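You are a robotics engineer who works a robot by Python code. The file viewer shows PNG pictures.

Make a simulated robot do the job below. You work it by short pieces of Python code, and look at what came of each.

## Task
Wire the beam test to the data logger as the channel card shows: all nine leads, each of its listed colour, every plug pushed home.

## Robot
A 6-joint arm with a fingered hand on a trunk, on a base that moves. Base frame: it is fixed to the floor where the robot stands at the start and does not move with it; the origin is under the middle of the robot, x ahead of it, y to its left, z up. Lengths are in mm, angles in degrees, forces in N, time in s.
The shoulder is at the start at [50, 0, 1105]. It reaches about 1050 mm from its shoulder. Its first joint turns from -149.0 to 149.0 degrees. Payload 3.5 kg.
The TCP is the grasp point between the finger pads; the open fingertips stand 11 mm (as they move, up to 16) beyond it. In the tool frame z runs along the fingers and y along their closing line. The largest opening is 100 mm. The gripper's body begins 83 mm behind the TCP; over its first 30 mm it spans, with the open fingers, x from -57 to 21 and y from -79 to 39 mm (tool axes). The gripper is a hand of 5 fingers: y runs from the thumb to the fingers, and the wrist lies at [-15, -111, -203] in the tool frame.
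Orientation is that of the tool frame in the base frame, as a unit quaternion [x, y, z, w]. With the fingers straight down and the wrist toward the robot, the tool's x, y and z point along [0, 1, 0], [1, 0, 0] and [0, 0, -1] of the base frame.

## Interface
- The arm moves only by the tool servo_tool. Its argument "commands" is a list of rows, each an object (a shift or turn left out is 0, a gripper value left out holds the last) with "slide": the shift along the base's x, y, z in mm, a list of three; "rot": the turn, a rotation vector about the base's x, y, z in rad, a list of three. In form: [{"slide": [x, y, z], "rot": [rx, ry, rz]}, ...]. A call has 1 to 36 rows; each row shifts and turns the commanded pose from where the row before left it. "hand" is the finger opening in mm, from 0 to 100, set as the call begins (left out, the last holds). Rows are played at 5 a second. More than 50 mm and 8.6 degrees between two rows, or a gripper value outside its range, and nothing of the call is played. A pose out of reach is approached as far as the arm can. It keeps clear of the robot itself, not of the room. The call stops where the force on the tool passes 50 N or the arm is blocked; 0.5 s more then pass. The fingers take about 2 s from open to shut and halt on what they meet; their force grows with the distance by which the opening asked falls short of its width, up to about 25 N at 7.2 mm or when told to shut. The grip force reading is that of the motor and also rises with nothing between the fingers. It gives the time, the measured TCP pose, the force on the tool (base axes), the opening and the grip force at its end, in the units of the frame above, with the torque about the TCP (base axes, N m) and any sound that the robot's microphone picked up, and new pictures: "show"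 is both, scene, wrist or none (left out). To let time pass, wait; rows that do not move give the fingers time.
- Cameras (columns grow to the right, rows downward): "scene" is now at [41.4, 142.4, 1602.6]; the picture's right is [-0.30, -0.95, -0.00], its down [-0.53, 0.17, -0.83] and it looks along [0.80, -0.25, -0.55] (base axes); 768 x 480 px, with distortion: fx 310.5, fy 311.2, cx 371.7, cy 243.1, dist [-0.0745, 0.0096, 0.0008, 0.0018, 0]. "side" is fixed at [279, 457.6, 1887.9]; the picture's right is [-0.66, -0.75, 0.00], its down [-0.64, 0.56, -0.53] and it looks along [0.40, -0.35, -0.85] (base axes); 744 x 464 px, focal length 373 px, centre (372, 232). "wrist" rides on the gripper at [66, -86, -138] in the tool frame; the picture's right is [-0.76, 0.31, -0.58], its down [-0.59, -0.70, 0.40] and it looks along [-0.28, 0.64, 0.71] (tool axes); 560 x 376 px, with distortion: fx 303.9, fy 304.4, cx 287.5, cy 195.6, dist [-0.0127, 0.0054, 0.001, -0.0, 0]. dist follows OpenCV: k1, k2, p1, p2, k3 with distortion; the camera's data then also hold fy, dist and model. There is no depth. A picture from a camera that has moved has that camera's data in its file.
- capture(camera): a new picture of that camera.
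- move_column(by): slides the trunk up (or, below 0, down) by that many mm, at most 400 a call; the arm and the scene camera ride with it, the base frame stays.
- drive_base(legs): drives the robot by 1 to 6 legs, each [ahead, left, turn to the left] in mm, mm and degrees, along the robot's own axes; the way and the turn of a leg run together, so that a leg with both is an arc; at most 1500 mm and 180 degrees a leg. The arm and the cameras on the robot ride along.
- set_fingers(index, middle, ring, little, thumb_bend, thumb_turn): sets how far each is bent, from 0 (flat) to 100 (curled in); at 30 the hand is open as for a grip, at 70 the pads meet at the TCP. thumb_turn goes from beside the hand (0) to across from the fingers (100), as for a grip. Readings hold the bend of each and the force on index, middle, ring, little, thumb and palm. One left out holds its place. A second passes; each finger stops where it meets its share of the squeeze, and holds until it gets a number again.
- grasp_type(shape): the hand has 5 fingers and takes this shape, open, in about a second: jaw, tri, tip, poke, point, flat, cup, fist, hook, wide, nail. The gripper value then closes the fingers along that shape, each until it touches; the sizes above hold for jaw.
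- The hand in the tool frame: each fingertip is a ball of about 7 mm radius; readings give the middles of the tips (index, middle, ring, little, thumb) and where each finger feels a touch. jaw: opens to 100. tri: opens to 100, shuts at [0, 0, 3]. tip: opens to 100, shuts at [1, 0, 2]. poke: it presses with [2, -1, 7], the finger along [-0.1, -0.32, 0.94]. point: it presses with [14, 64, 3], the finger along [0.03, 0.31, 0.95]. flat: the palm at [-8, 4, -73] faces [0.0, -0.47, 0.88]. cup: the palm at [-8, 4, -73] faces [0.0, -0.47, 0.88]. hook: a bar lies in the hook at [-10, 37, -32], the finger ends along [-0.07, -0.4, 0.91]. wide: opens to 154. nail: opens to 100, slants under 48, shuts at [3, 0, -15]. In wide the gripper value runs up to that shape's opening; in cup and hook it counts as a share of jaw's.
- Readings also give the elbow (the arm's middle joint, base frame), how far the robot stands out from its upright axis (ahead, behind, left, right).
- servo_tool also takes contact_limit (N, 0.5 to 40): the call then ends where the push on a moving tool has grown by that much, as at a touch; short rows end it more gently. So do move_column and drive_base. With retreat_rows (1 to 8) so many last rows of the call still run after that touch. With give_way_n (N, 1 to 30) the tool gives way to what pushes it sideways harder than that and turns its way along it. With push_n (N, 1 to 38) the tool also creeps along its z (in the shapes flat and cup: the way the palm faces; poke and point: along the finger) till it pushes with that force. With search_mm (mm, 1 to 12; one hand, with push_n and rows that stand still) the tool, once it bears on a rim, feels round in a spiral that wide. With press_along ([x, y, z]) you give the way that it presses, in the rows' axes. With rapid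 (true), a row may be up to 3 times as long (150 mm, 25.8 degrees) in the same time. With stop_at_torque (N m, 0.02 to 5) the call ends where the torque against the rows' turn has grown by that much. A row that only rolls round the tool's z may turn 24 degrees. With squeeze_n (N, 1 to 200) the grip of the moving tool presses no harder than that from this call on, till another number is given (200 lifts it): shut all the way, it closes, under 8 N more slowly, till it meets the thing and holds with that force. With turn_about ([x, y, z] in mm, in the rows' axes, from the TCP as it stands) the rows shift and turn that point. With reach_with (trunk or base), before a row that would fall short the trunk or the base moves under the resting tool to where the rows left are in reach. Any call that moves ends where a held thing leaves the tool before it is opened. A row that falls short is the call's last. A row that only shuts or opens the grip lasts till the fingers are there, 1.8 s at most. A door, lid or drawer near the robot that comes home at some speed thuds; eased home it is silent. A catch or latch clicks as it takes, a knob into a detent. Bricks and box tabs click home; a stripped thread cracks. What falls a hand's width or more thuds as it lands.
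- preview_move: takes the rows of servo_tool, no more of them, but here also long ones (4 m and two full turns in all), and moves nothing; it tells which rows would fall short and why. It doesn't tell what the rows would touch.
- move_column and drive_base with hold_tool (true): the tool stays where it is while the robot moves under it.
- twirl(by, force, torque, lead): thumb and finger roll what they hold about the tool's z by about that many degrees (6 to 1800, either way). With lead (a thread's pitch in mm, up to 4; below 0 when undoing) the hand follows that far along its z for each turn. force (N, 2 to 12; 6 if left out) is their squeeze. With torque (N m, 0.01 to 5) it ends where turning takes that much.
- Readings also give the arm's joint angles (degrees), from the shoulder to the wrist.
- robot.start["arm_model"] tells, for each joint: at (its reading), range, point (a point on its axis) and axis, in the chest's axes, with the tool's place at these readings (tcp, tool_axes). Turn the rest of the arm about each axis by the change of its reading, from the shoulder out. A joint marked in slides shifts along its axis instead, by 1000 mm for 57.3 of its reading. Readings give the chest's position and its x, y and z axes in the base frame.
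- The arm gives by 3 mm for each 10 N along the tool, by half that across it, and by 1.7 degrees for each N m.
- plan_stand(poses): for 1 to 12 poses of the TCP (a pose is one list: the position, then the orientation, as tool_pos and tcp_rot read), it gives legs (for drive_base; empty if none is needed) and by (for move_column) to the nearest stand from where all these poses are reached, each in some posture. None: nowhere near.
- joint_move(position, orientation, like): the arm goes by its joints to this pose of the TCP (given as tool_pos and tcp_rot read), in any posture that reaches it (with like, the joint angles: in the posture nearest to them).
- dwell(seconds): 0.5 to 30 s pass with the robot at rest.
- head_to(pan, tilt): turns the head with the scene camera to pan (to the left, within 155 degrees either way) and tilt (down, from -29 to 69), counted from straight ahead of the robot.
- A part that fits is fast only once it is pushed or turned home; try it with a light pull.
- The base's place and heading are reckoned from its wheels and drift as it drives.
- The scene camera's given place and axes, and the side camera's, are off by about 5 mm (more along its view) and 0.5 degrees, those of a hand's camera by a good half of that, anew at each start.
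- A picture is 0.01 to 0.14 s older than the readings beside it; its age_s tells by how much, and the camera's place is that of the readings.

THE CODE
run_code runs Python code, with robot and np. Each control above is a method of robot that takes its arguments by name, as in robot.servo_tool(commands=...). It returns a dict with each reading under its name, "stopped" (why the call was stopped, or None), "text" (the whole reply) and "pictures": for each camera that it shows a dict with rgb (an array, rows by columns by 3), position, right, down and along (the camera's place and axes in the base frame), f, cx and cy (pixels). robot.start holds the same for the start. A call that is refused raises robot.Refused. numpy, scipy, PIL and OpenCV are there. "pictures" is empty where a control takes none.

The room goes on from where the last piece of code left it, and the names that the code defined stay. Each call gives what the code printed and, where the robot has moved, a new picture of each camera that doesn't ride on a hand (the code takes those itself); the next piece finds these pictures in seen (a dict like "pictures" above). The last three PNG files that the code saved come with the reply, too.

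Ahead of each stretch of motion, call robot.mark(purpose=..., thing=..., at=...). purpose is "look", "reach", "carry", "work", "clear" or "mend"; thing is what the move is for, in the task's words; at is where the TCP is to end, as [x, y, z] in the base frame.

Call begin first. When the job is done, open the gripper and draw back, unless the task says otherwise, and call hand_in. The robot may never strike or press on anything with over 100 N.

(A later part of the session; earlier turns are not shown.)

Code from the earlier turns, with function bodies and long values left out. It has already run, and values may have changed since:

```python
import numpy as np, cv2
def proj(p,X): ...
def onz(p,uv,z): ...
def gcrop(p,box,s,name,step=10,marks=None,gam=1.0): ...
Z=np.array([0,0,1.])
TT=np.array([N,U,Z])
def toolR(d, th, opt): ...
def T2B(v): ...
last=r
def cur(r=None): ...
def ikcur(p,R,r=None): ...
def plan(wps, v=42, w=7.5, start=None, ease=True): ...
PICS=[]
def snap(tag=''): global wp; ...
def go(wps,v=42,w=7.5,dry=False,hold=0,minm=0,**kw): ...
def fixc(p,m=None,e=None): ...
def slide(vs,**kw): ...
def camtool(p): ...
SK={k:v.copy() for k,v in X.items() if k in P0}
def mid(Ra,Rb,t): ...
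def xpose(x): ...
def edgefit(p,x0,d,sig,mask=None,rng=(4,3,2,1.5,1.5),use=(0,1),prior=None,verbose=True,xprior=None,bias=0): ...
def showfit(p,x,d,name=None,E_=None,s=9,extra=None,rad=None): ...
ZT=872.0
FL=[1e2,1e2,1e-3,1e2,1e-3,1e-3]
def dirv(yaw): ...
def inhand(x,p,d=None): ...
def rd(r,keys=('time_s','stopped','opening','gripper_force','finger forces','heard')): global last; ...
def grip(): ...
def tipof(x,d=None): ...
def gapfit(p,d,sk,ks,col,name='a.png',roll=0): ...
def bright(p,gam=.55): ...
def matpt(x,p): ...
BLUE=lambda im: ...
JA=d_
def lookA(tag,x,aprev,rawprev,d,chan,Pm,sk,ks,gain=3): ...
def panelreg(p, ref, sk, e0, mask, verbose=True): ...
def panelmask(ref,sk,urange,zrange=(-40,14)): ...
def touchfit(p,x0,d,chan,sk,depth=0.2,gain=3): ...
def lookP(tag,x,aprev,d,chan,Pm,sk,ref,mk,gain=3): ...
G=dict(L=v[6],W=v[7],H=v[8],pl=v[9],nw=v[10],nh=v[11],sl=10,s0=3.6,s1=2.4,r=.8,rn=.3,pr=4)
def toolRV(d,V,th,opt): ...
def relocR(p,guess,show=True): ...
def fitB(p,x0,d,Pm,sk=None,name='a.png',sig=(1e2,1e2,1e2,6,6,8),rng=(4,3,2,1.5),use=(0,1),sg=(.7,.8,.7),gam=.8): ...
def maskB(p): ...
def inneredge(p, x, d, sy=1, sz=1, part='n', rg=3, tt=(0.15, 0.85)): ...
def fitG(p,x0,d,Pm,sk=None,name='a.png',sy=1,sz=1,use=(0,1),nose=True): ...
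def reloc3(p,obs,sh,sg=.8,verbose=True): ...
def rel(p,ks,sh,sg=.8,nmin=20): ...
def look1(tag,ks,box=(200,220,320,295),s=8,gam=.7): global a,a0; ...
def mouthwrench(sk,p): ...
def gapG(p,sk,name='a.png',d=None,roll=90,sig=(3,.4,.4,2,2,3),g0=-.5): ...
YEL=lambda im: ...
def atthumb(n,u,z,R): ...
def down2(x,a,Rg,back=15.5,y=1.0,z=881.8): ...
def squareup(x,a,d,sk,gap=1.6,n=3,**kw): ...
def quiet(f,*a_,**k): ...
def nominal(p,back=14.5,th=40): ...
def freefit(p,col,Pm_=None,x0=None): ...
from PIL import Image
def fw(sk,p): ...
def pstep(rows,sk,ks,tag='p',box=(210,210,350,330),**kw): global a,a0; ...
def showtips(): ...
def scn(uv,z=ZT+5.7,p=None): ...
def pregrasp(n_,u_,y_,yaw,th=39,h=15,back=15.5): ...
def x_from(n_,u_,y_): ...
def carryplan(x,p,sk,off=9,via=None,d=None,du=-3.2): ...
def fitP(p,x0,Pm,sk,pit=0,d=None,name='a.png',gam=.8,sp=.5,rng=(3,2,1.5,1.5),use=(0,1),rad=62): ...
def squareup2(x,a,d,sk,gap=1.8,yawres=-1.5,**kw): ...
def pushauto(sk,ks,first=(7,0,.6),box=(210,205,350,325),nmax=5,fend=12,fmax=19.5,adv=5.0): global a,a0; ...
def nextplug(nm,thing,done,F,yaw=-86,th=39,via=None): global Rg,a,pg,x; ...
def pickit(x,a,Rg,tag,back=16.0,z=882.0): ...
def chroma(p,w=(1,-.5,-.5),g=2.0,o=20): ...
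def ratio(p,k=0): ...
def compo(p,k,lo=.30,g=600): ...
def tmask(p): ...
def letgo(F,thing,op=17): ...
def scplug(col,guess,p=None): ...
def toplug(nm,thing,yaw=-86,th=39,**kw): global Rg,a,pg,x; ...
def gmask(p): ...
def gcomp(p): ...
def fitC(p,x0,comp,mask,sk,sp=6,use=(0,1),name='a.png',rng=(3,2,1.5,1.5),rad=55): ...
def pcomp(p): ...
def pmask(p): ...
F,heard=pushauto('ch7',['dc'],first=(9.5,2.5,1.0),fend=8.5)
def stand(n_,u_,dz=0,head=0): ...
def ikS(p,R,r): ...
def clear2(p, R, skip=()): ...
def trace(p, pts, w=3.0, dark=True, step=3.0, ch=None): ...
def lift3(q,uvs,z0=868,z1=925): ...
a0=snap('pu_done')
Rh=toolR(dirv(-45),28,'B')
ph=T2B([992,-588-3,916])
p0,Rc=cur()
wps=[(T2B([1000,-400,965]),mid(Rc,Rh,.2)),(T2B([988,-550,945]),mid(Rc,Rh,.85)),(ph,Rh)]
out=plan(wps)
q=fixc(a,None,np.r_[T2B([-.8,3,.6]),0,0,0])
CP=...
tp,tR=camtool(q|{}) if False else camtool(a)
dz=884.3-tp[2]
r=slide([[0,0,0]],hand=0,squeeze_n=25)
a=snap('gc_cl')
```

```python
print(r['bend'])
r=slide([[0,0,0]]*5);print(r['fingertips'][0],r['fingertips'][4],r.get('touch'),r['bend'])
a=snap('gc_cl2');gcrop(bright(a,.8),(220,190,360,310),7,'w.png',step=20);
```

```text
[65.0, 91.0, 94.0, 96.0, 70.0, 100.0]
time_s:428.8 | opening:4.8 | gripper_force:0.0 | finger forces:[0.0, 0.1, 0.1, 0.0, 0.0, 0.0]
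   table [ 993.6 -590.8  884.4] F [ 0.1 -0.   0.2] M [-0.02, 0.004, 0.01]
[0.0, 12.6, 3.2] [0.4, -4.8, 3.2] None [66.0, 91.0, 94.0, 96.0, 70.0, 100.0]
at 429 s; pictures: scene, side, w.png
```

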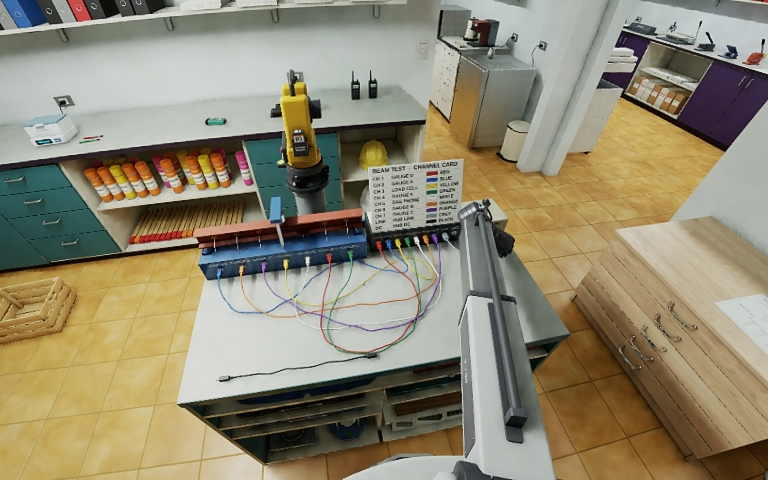

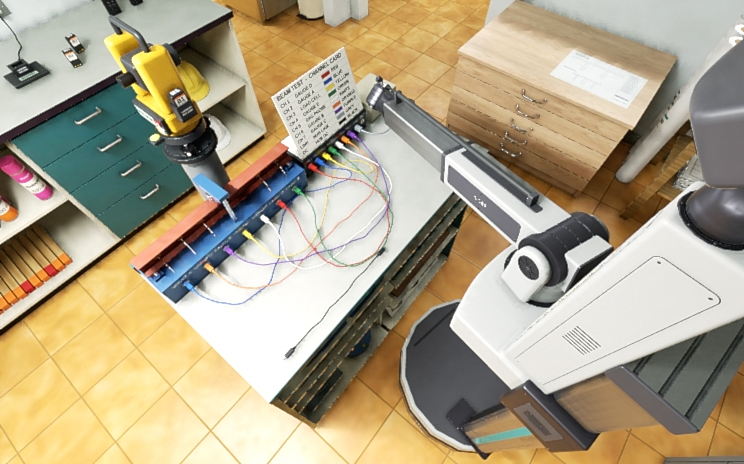

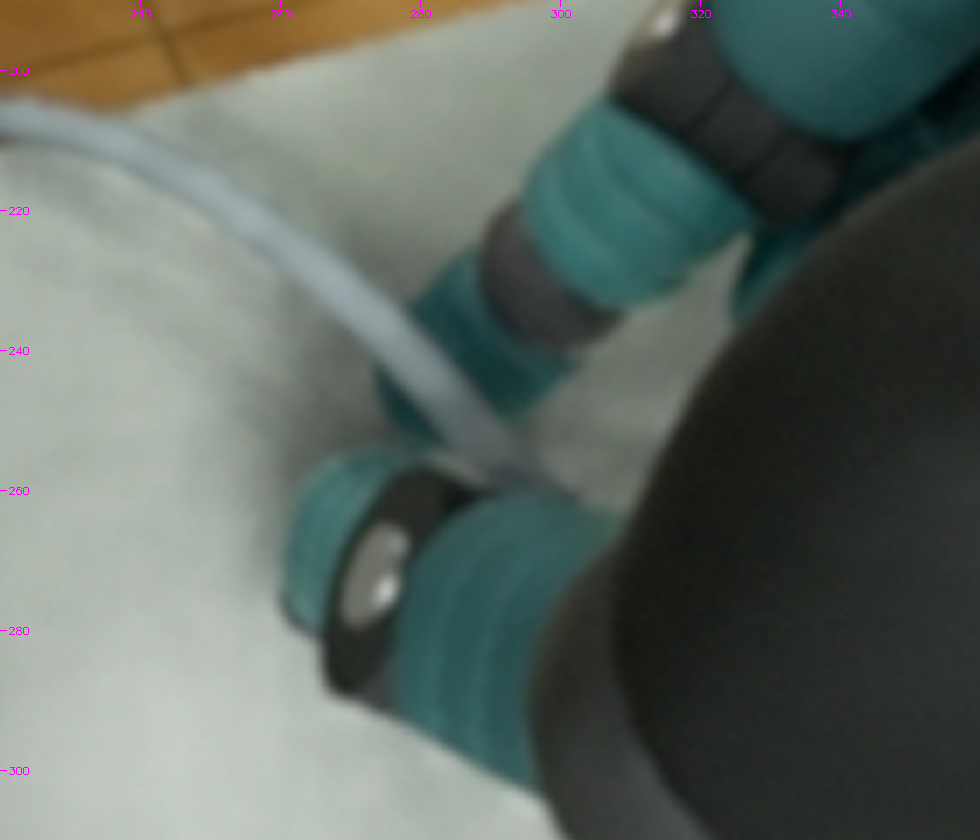

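```python
r=robot.set_fingers(index=71);rd(r);print(r['fingertips'][0],r['fingertips'][4],r.get('touch'),r['bend'])
a=snap('gc_cl3');gcrop(bright(a,.8),(220,190,360,310),7,'w.png',step=20);
```

```text
time_s:430.0 | opening:0.0 | gripper_force:0.0 | finger forces:[0.0, 0.0, 0.0, 0.1, 0.0, 0.1]
[6.5, 7.1, 2.0] [1.3, -6.3, 2.9] None [70.0, 91.0, 94.0, 96.0, 70.0, 100.0]
at 430 s; pictures: scene, side, w.png
```

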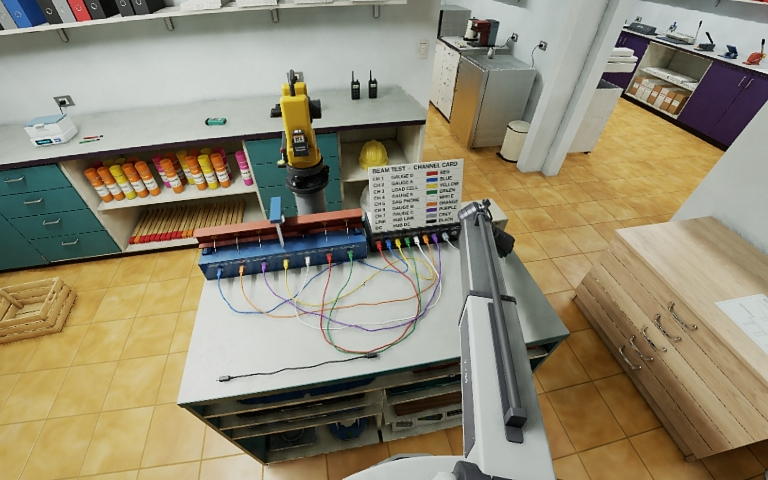

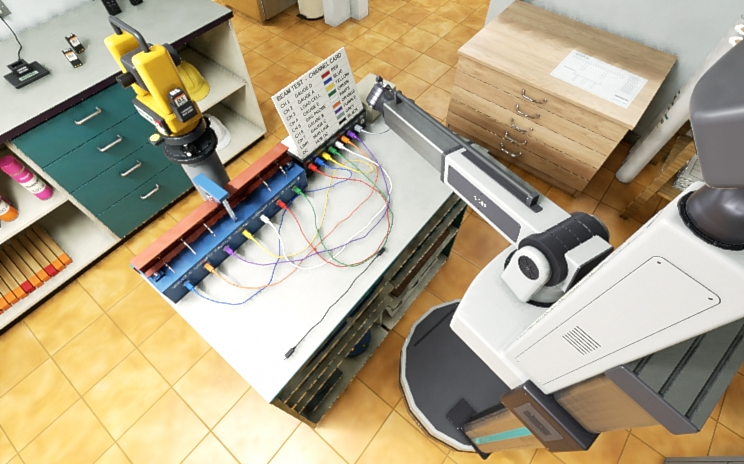

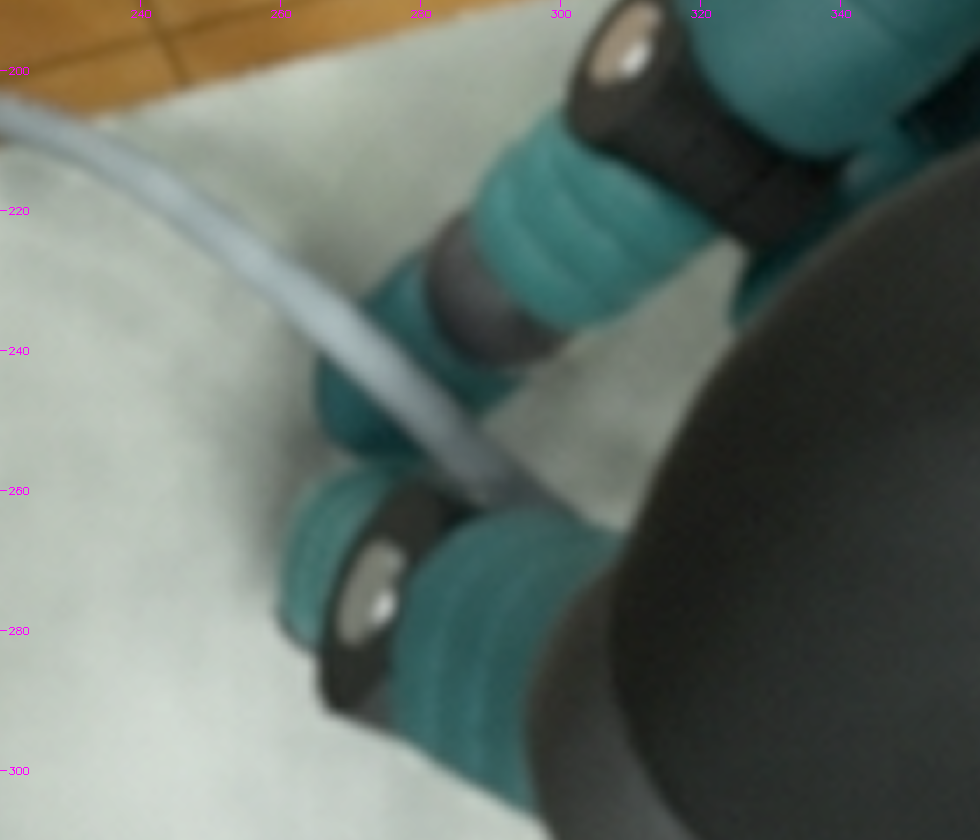

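```python
p0,Rc=cur()
wps=[(T2B([988,-590,915]),Rc),(T2B([968,-578,950]),Rc),(T2B([935,-550,965]),toolR(dirv(-55),28,'B'))]
robot.mark(purpose='mend',thing='grey lead: lift its hanging plug back onto the table',at=[float(v) for v in T2B([845,-475,890])])
r=go(wps,v=11,w=3)
a=snap('gc_up');gcrop(bright(a,.8),(0,0,560,376),2,'w.png',step=50);print(r['fingertips'][0],r['fingertips'][4],r.get('touch'))
```

```text
time_s:432.9 | opening:0.0 | gripper_force:0.1 | finger forces:[0.1, 0.0, 0.1, 0.1, 0.0, 0.1]
   table [ 934.6 -551.1  963.6] err [-0.4 -1.1 -1.4] [-0.3 -0.1 -0.1] F [0.6 0.2 0.1]
[6.3, 5.7, 2.5] [1.3, -6.3, 2.9] None
at 433 s; pictures: scene, side, w.png
```

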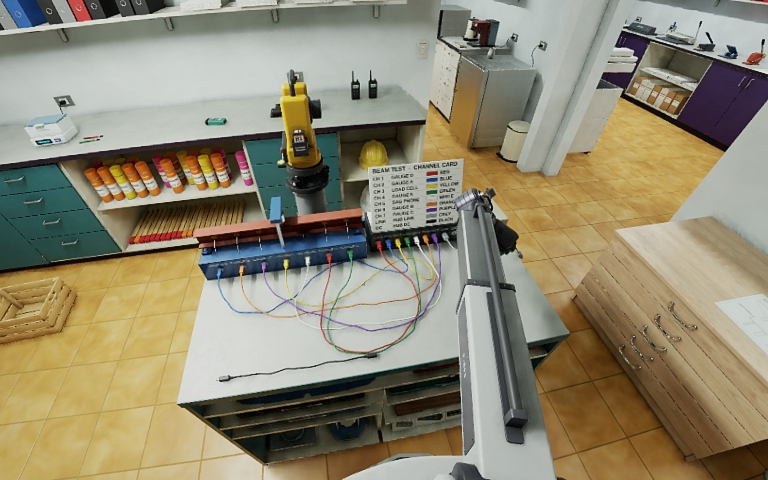

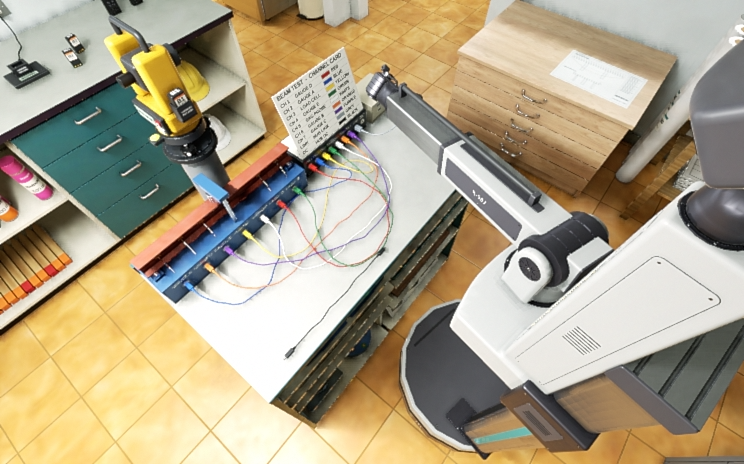

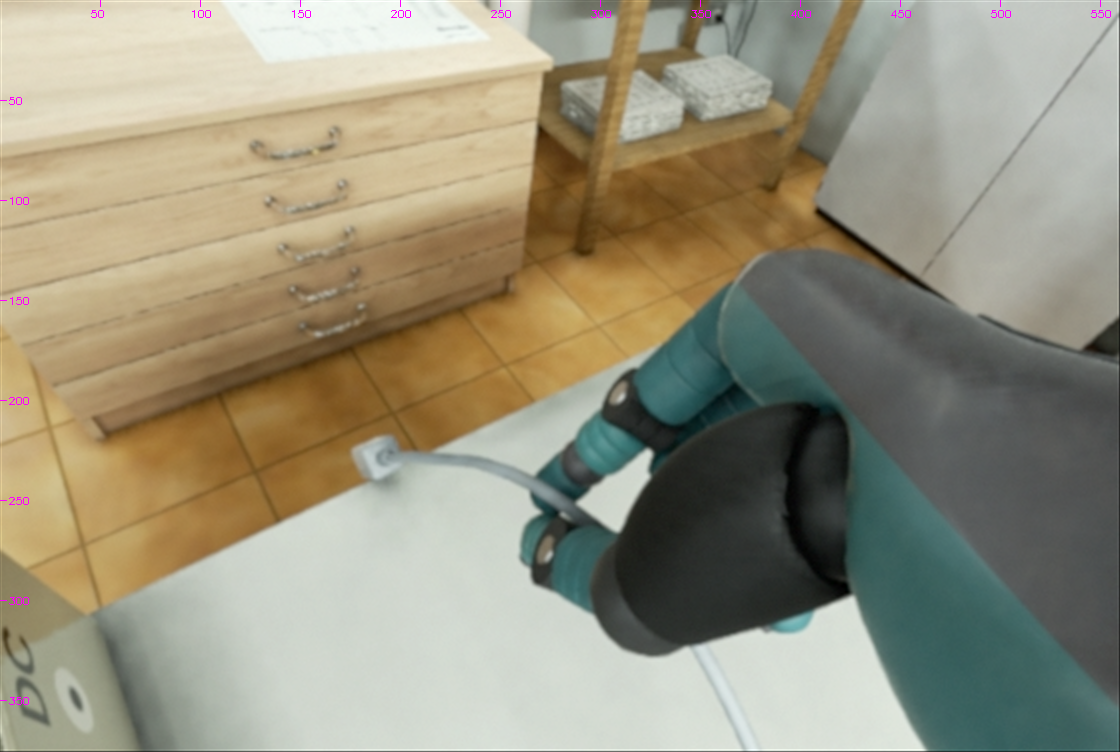

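```python
R2=toolR(dirv(-62),30,'B')
wps=[(T2B([885,-518,955]),mid(cur()[1],R2,.5)),(T2B([855,-492,922]),R2),(T2B([833,-470,889]),R2)]
r=go(wps,v=13,w=3)
a=snap('gc_dn');gcrop(bright(a,.8),(0,0,560,376),2,'w.png',step=50);print(r['fingertips'][0],r['fingertips'][4],r.get('touch'))
```

```text
time_s:436.1 | opening:0.0 | gripper_force:0.2 | finger forces:[0.0, 0.0, 0.0, 0.0, 0.1, 0.0]
   table [ 833.1 -469.7  887.4] err [ 0.1  0.3 -1.6] [0.2 0.  0.1] F [-0.3 -0.5  0.2]
[6.3, 5.7, 2.5] [1.3, -6.3, 2.9] None
at 436 s; pictures: scene, side, w.png
```

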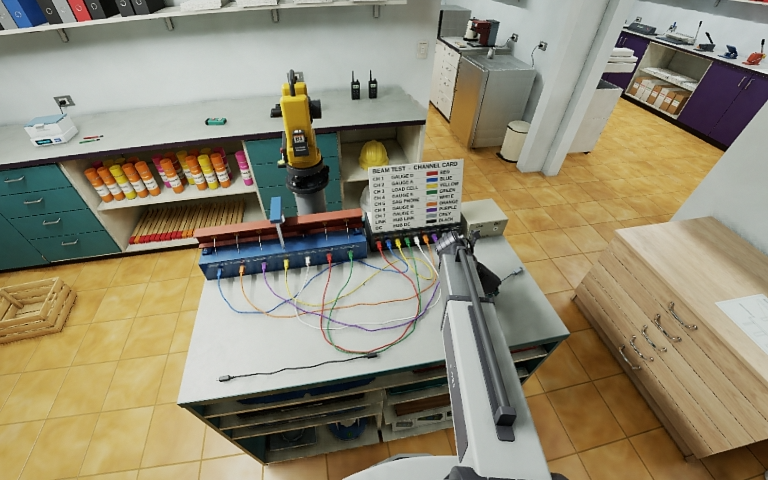

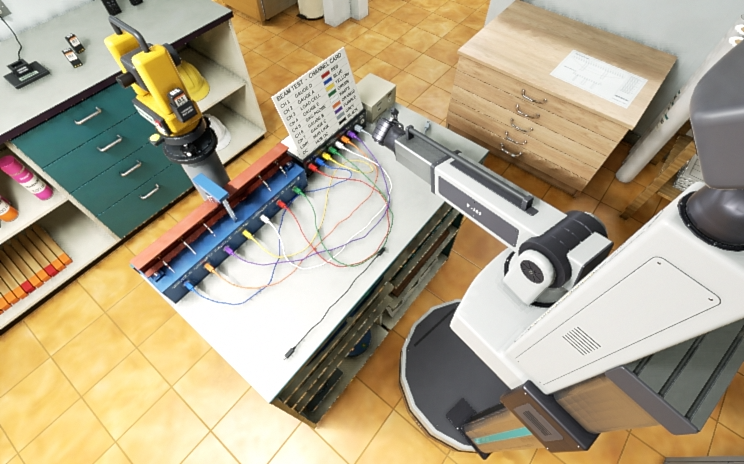

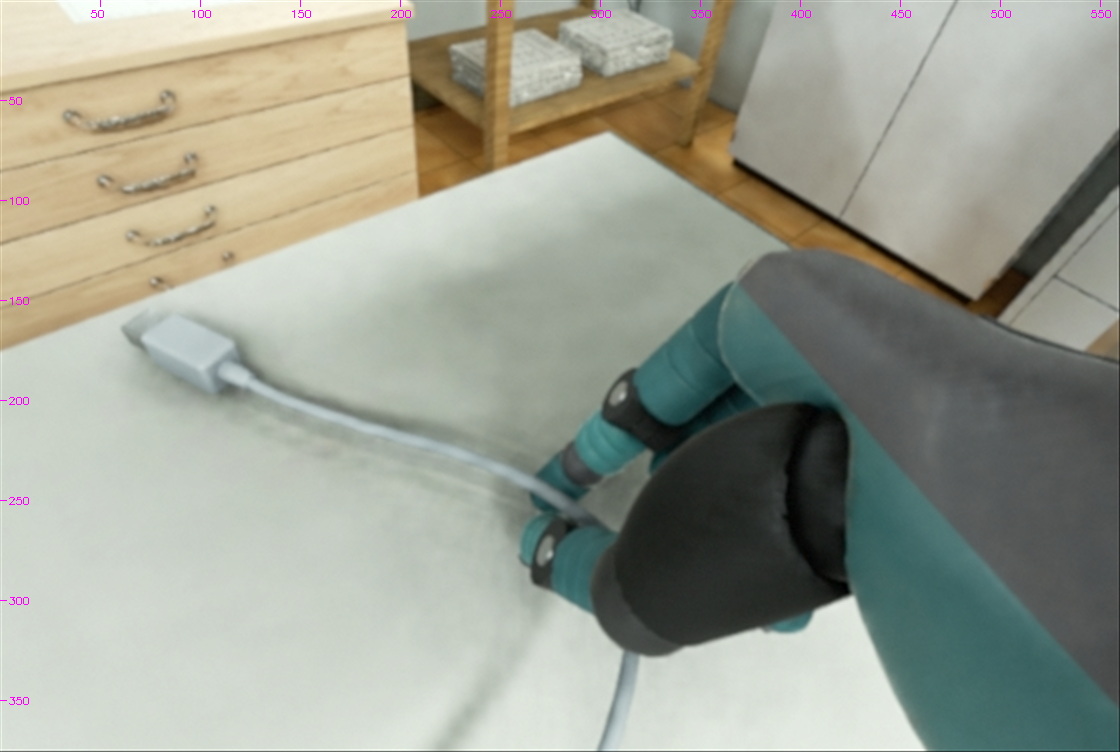

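```python
q=fixc(a);f_=TT@onz(q,(77,168),ZT+7.1);b2=TT@onz(q,(112,186),ZT+7.1);print(f_,b2)
yw=np.degrees(np.arctan2(*(f_-b2)[1::-1]));ims=[]
for roll in (0,90):
    x0=np.r_[f_,yw,0,roll];xx,E_=edgefit(bright(a,1.2),x0,G,FL,rng=(4,3,2,1.5),mask=np.zeros((376,560),np.uint8));ims.append(showfit(bright(a,1.2),xx,G,None,E_,rad=50));print(TT@tipof(xx,G))
ims.append(gcrop(bright(a,1.2),(50,140,150,202),9,None))
Image.fromarray(np.vstack([i[:500,:890] for i in ims])).save('a.png')
```

```text
[ 889.4 -612.9  879.1] [ 878.6 -584.1  879.1]
gc_dn fit [ 889.  -614.9  879.1  -68.9    0.    -0. ] sd [0.1 0.2 0.  0.3 0.  0. ] n 67 med|e| 0.39 mean 0.21
[ 893.  -625.3  879.1]
gc_dn fit [ 887.3 -610.7  879.1  -69.3   -0.    90. ] sd [0.1 0.1 0.  0.3 0.  0. ] n 78 med|e| 0.25 mean 0.18
[ 891.3 -621.2  879.1]
at 436 s; pictures: a.png
```

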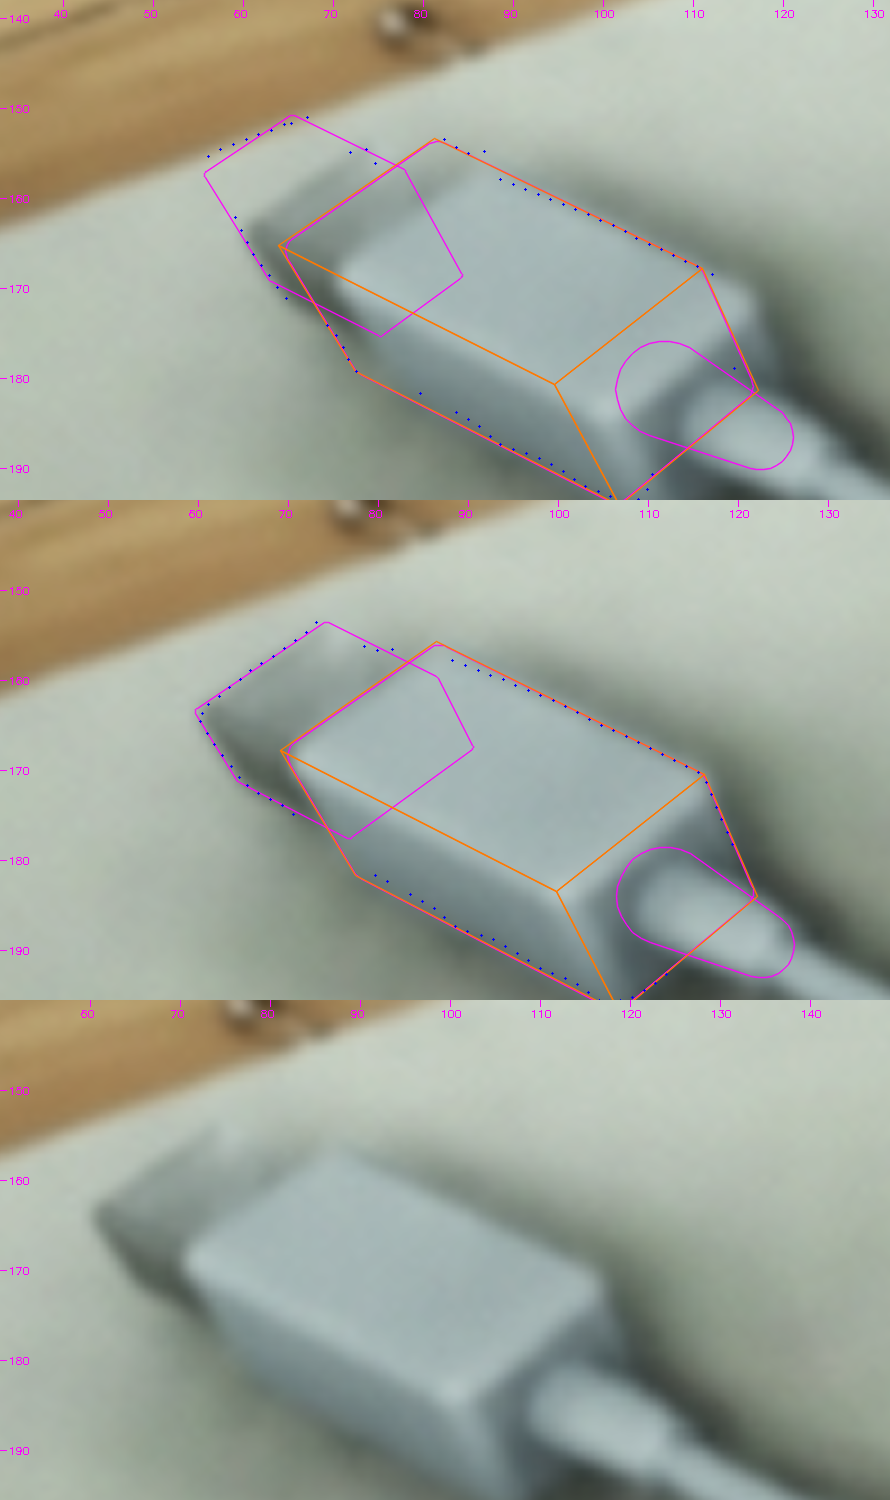

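```python
r=slide([[-4,6,-1],[-5,7,-1],[-3,4,0]])
robot.mark(purpose='clear',thing='grey cable',at=[float(v) for v in cur()[0]+Z*22])
r=slide([[0,0,0],[0,0,0],[0,0,0],[0,0,8],[0,0,12]],hand=22);print(r['shape'],r['fingertips'][0],r['fingertips'][4],r['bend'])
a=snap('gc_rel');gcrop(bright(a,.9),(0,0,560,376),2,'w.png',step=50);
```

```text
time_s:437.2 | opening:0.0 | gripper_force:0.1 | finger forces:[0.1, 0.0, 0.0, 0.1, 0.0, 0.0]
   table [ 821.  -451.9  886.9] F [2.9 0.3 0.5] M [0.019, 0.047, -0.04]
time_s:439.5 | opening:22.4 | gripper_force:0.0 | finger forces:[0.1, 0.0, 0.0, 0.0, 0.0, 0.0]
   table [ 820.6 -453.4  906.9] F [ 0.6 -0.3 -0.2] M [-0.025, -0.026, 0.02]
tip [-0.5, 18.2, 3.9] [-0.9, -18.1, 2.3] [59.0, 91.0, 94.0, 96.0, 60.0, 100.0]
at 440 s; pictures: scene, side, w.png
```

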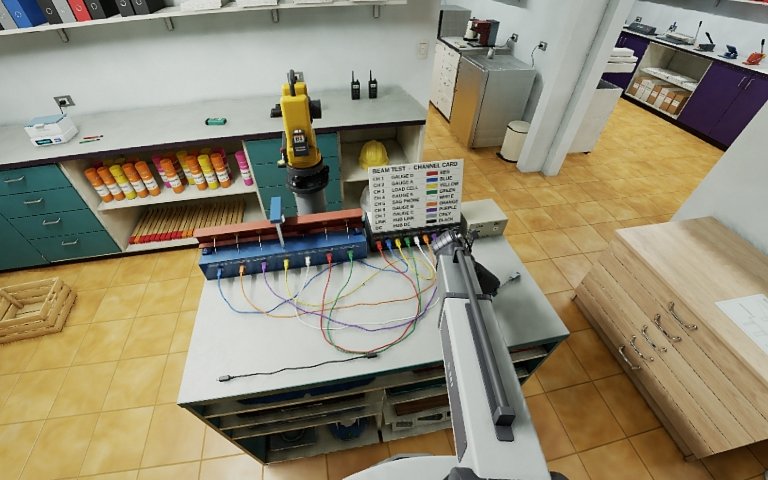

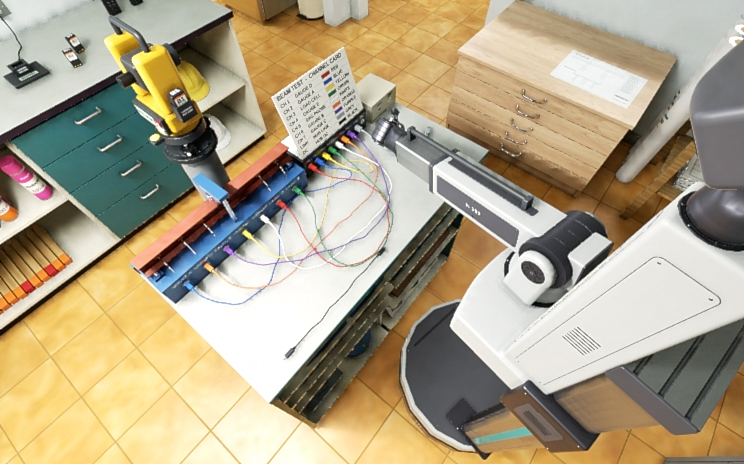

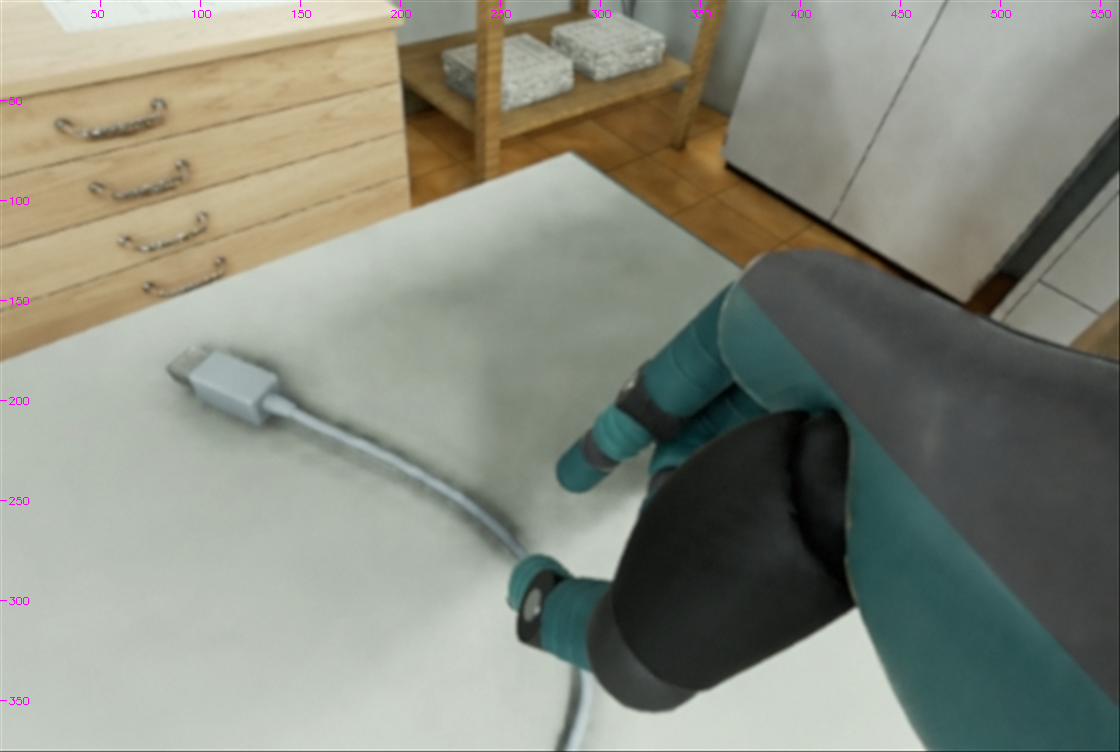

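```python
q=fixc(a);f_=TT@onz(q,(99,184),ZT+7.1);b2=TT@onz(q,(133,201.5),ZT+7.1);yw=np.degrees(np.arctan2(*(f_-b2)[1::-1]))
x,E_=edgefit(bright(a,1.2),np.r_[f_,yw,0,90],G,FL,rng=(3,2,1.5),mask=np.zeros((376,560),np.uint8));im1=showfit(bright(a,1.2),x,G,None,E_,rad=50)
o,R=xpose(x);cen=TT@(o-R[:,0]*13.4)
pg,Rg=pregrasp(cen[0],cen[1],x[3],x[3],th=43,h=18,back=18.5);print(TT@pg,ikS(pg,Rg,last),clear2(pg-Z*18,Rg))
p0,Rc=cur();robot.mark(purpose='reach',thing='grey plug (hub end)',at=[float(v) for v in pg-Z*18])
r=go([((p0+pg)/2+Z*12,mid(Rc,Rg,.5)),(pg,Rg)],v=36,w=6,hand=22)
a=snap('gR_pre');x,E_=edgefit(bright(a,.8),x,G,FL,rng=(5,4,3,2,1.5),mask=maskB(a));im2=showfit(bright(a,.8),x,G,'a.png',E_,rad=70)
```

```text
gc_rel fit [ 869.9 -592.   879.1  -66.9   -0.    90. ] sd [0.2 0.4 0.  0.4 0.  0. ] n 50 med|e| 0.24 mean 0.11
[ 862.8 -572.7  899.8] m12 L685 q[11,76,-55,-84,160] (-0.1, 'table', 6)
time_s:441.1 | opening:22.4 | gripper_force:0.0 | finger forces:[0.0, 0.0, 0.0, 0.0, 0.0, 0.0]
   table [ 863.8 -573.2  901.6] err [ 1.  -0.5  1.8] [-0.3 -0.1 -0.1] F [-0.7  0.1  0.3]
gR_pre fit [ 870.8 -590.3  879.1  -65.3   -0.    90. ] sd [0.1 0.2 0.  0.4 0.  0. ] n 55 med|e| 0.24 mean -0.02
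at 441 s; pictures: scene, side, a.png
```

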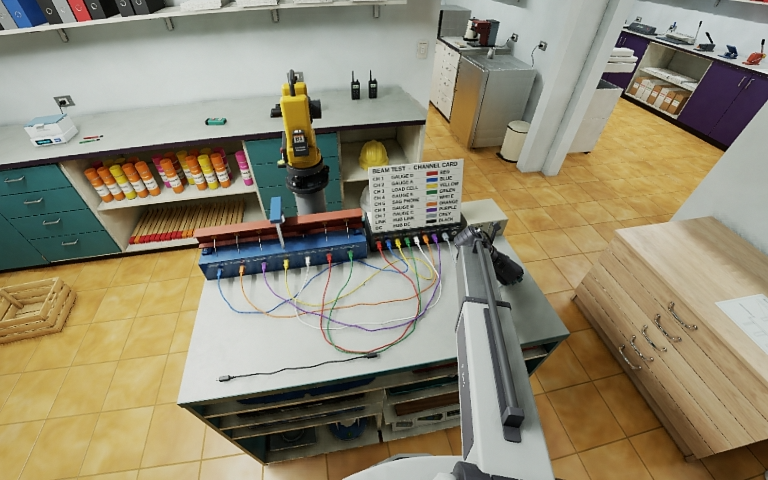

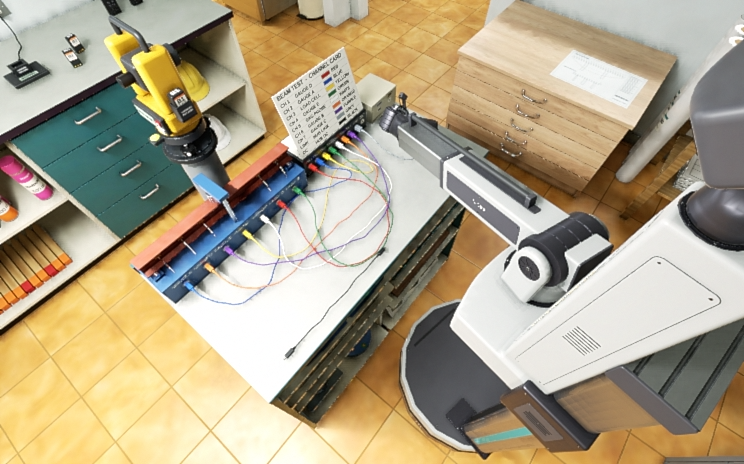

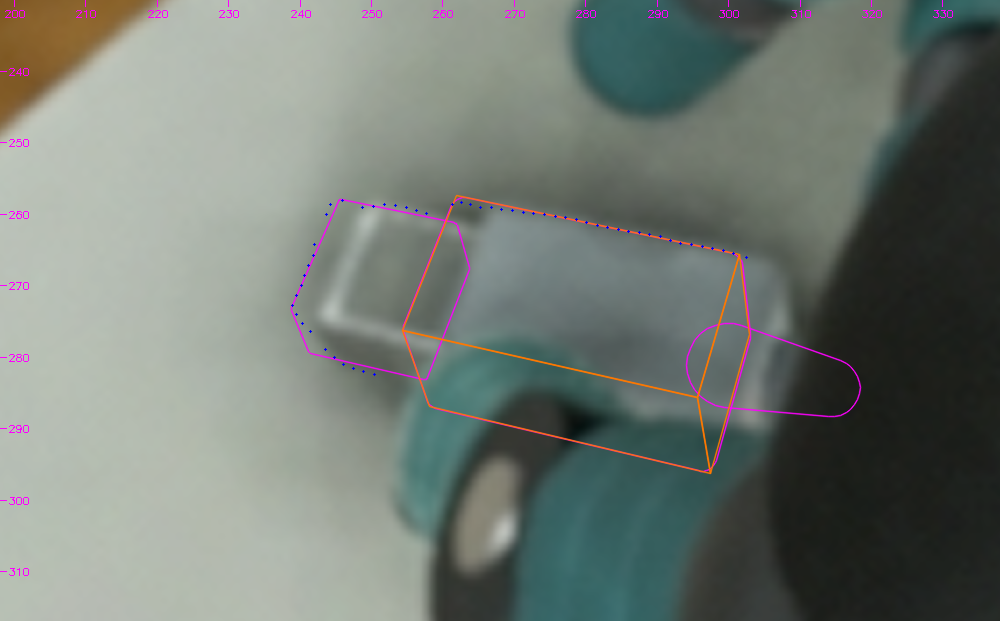

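```python
x0=np.array(x);x0[:3]-=TT@dirv(x[3])*3.0
x,E_=edgefit(bright(a,.8),x0,G,FL,rng=(1.5,1.2,1.2),mask=maskB(a));im1=showfit(bright(a,.8),x,G,None,E_,rad=62)
Rg=toolR(dirv(x[3]+1),41,'B')
r=down2(x,a,Rg,back=18.3,y=1.0,z=882.3)
r=grip();print(r['finger forces'],TT@np.array(r['force']))
b_=snap('gR_grip');pb=bright(b_,.8)
xg,E_=edgefit(pb,x,G,FL,rng=(2.5,2,1.5,1.2),mask=maskB(b_));im2=showfit(pb,xg,G,None,E_,rad=62);inhand(xg,b_,G);Pm=matpt(xg,b_);print('Pm',Pm)
Image.fromarray(np.vstack([im1[:600,:990],im2[:600,:990]])).save('a.png')
```

```text
gR_pre fit [ 869.7 -588.   879.1  -65.4   -0.    90. ] sd [0.1 0.1 0.  0.3 0.  0. ] n 52 med|e| 0.15 mean -0.04
time_s:442.6 | opening:21.9 | gripper_force:0.1 | finger forces:[0.1, 0.0, 0.0, 0.0, 4.2, 0.1]
   moved [ -1.9   3.6 -19.9] F [-0.4  1.6  4. ] [None, None, None, None, [-3.7, -19.4, 11.6]] [ 861.3 -567.1  881.2]
time_s:443.7 | opening:15.9 | gripper_force:17.0 | finger forces:[1.6, 0.1, 0.0, 0.0, 5.2, 0.2]
   table [ 861.8 -567.   880.7] F [1.  0.9 3. ] M [-0.025, -0.026, 0.01]
time_s:445.0 | opening:10.0 | gripper_force:16.2 | finger forces:[23.5, 0.1, 0.1, 0.0, 23.8, 0.1]
   table [ 860.9 -566.9  880.9] F [0.7 0.7 1.5] M [0.004, -0.031, -0.01]
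[1.3, 14.0, 2.9] [3.1, -9.3, 2.2] [[1.0, 9.8, 2.7], None, None, None, [2.0, -5.4, 2.4]]
[23.5, 0.1, 0.1, 0.0, 23.8, 0.1] [0.7 0.7 1.5]
gR_grip fit [ 869.6 -588.6  879.1  -65.3   -0.    90. ] sd [0.2 0.1 0.  1.7 0.  0. ] n 19 med|e| 0.22 mean 0.04
   centre in tool [6.4 0.7 6. ] tcp [ 860.8 -568.3  879.5]
Pm [-18.8  -0.1   1.7]
at 445 s; pictures: scene, side, a.png
```

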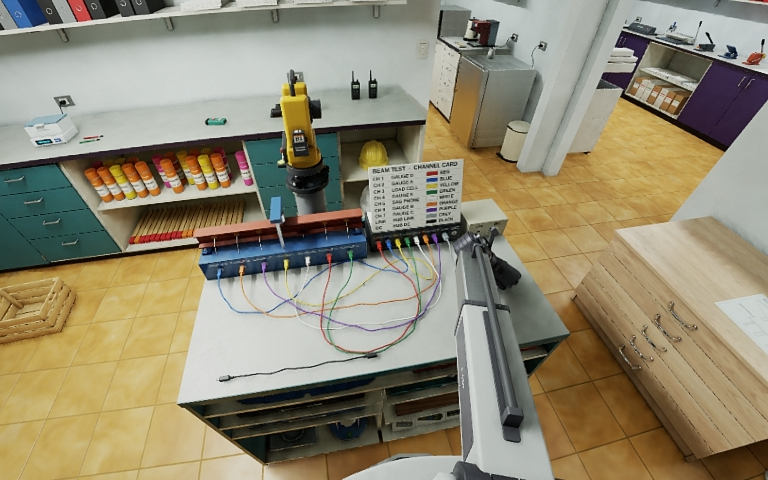

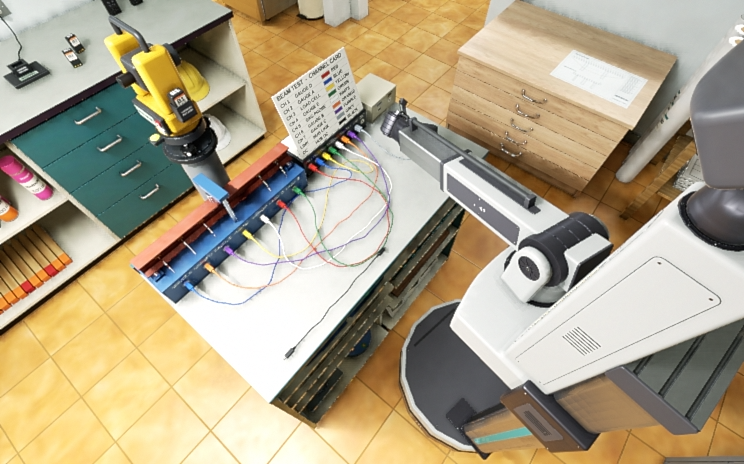

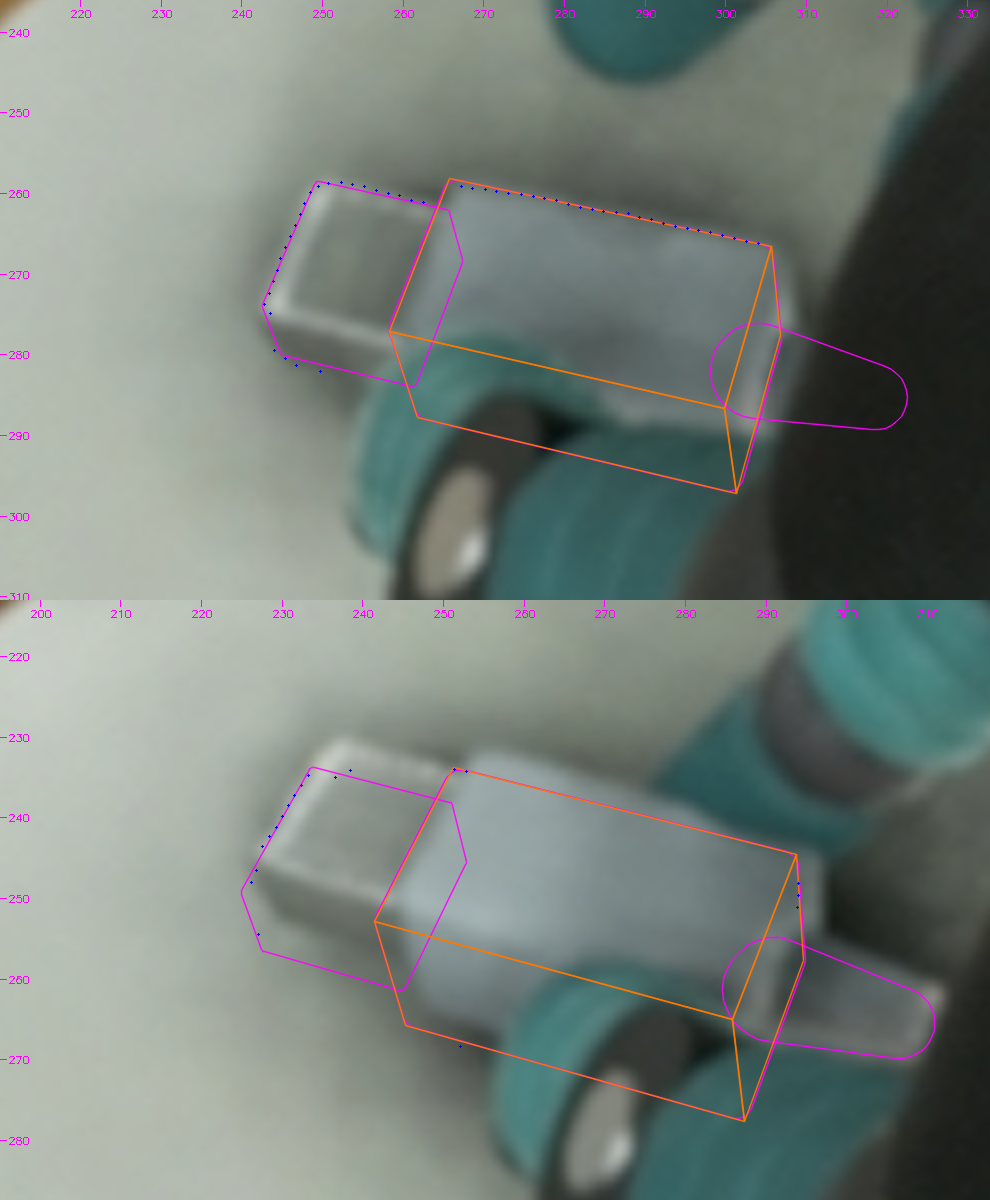

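```python
x0=np.array(xg);x0[2]=877.8
q=fixc(b_);o,R=xpose(x0);tgt=onz(q,(232.2,237.5),877.8+3.9);x0[:3]=TT@(tgt-R[:,0]*G['pl']-Z*3.9)
G2=dict(G)
for pl in (11.2,11.8,12.4):
    G2['pl']=pl;xx=np.array(x0);xx[:3]-=TT@R[:,0]*(pl-11.2)
    xx,E_=edgefit(pb,xx,G2,FL,rng=(2,1.5,1.2,1.2),mask=maskB(b_))
G2['pl']=11.8;xx=np.array(x0);xx[:3]-=TT@R[:,0]*.6
xg,E_=edgefit(pb,xx,G2,FL,rng=(2,1.5,1.2,1.2),mask=maskB(b_));showfit(pb,xg,G2,'a.png',E_,rad=55);Pm=matpt(xg,b_);print(Pm)
ims=[]
for t in ('pu_1','pu_done','gc_up'):
    p=PICS[[i for i,p in enumerate(PICS) if p['tag']==t][-1]];qq=fixc(p,None,np.r_[T2B([-.8,2.8,.7]),0,0,0]);uv=proj(qq,[SK['hlink'],SK['hdc']]);print(t,uv)
    c_=uv.mean(0) if t!='gc_up' else uv[1];ims.append(gcrop(bright(p,1.0),(c_[0]-30,c_[1]-45,c_[0]+30,c_[1]+45),7,None,marks=uv))
Image.fromarray(np.hstack([cv2.resize(i,(420,630)) for i in ims])).save('z.png')
```

```text
gR_grip fit [ 867.  -590.5  877.8  -67.6   -0.    90. ] sd [0.1 0.1 0.  0.5 0.  0. ] n 55 med|e| 0.24 mean -0.15
gR_grip fit [ 866.7 -589.9  877.8  -67.6    0.    90. ] sd [0.1 0.1 0.  0.5 0.  0. ] n 55 med|e| 0.25 mean -0.1
gR_grip fit [ 866.6 -589.4  877.8  -67.4    0.    90. ] sd [0.1 0.1 0.  0.5 0.  0. ] n 59 med|e| 0.28 mean -0.2
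gR_grip fit [ 866.7 -589.9  877.8  -67.6    0.    90. ] sd [0.1 0.1 0.  0.5 0.  0. ] n 55 med|e| 0.25 mean -0.1
[-18.8   1.2  -0.6]
pu_1 [[303.6 101.8]
 [318.5  69.7]]
pu_done [[343.4 122.8]
 [362.2  89.8]]
gc_up [[ 78.7 484.2]
 [ 35.  347.2]]
at 445 s; pictures: a.png, z.png
```

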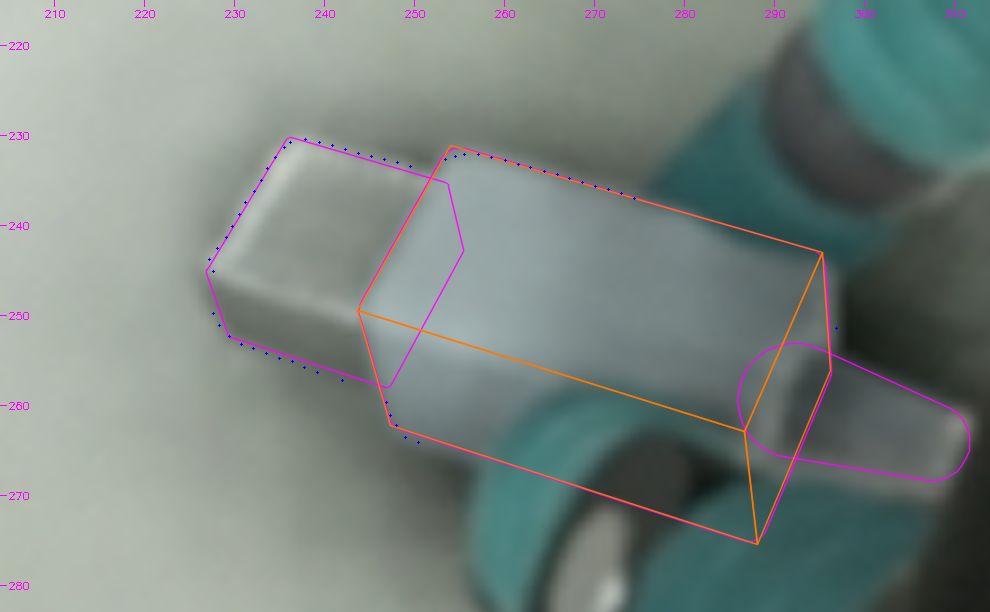

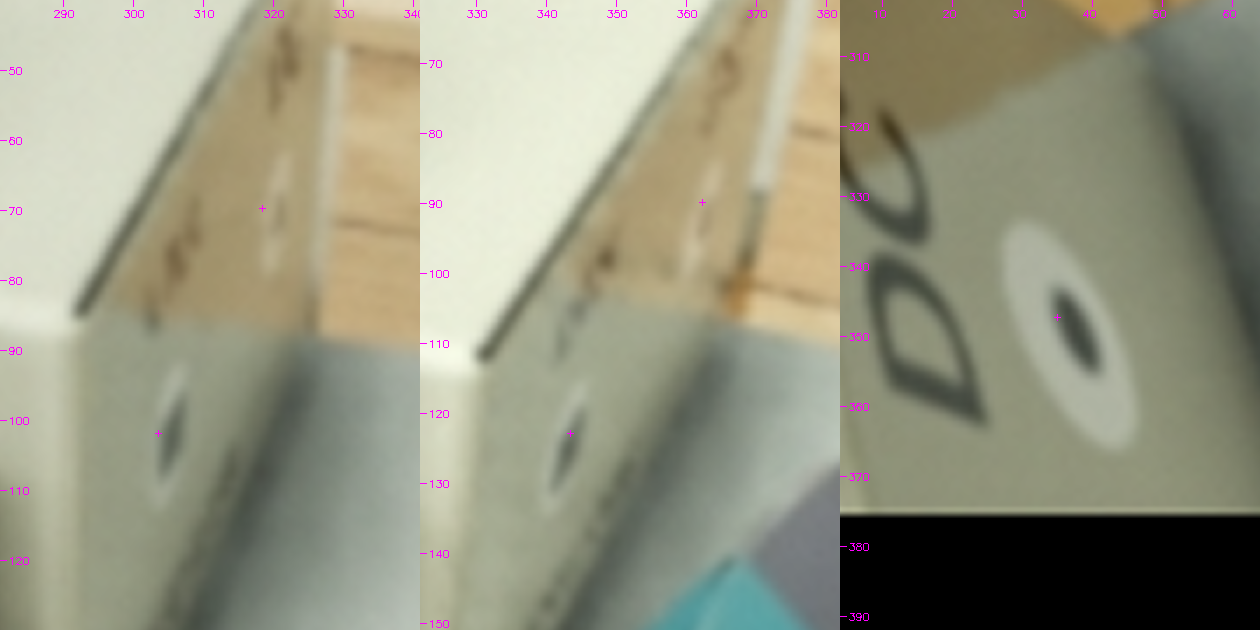

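```python
def pic(t): return PICS[[i for i,p in enumerate(PICS) if p['tag']==t][-1]]
GW=dict(G);GW.update(pl=11.8,nw=11.6,nh=7.8);xg=np.array(xg);xg[5]=0;Pm=matpt(xg,b_);print(Pm)
q1=fixc(rel(pic('pu_1'),['ch7','dc'],[-1,2.9,.8]));q2=fixc(rel(pic('pu_done'),['dc'],[-1,2.9,.8]));q3=fixc(pic('gc_up'),None,np.r_[T2B([-.8,2.8,.7]),0,0,0]);q4=fixc(pic('gc_pre'),None,np.r_[T2B([-.8,2.8,.7]),0,0,0]);q5=fixc(pic('gc_cl'),None,np.r_[T2B([-.8,2.8,.7]),0,0,0])
for nm,q,uv in (('hlink',q1,(305.6,102.3)),('hlink',q2,(343,124.8)),('hdc',q1,(320.4,70.3)),('hdc',q2,(362,92.5)),('hdc',q3,(37,350))): print(nm,TT@onz(q,uv,917.2))
for q,uvs in ((q1,[(292,85.5),(317,42)]),(q2,[(331,112),(364,62)]),(q4,[(103.5,189),(136,376)])):
    P_=[TT@onz(q,uv,958) for uv in uvs];print(np.round(P_,1),np.degrees(np.arctan2(P_[1][0]-P_[0][0],-(P_[1][1]-P_[0][1]))))
for q,uvs in ((q4,[(144,263),(175,376)]),(q5,[(139,234),(174,376)])):
    P_=[TT@onz(q,uv,872) for uv in uvs];print('foot',np.round(P_,1))
```

```text
[-18.8   0.6   1.2]
reloc ['ch7', 'dc'] shift [-0.5  2.2  0.3] rot [0.07, 0.0, -0.09] res [-0.1, -0.2, 0.1, 0.3]
reloc ['dc'] shift [-2.1  1.9  1.2] rot [-0.07, 0.03, -0.07] res [0.1, -0.0]
hlink [1057.6 -522.   917.2]
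hlink [1057.8 -521.9  917.2]
hdc [1060.1 -592.1  917.2]
hdc [1060.  -590.7  917.2]
hdc [1062.5 -591.9  917.2]
[[1056.6 -474.2  958. ]
 [1059.2 -562.   958. ]] 1.6847884822634955
[[1056.7 -475.8  958. ]
 [1060.2 -574.9  958. ]] 1.9756408790624747
[[1063.1 -632.4  958. ]
 [1063.7 -553.1  958. ]] 179.59309352698548
foot [[1061.4 -639.2  872. ]
 [1059.5 -565.1  872. ]]
foot [[1063.  -641.9  872. ]
 [1062.6 -560.5  872. ]]
at 445 s; pictures: none, as the robot has not moved
```

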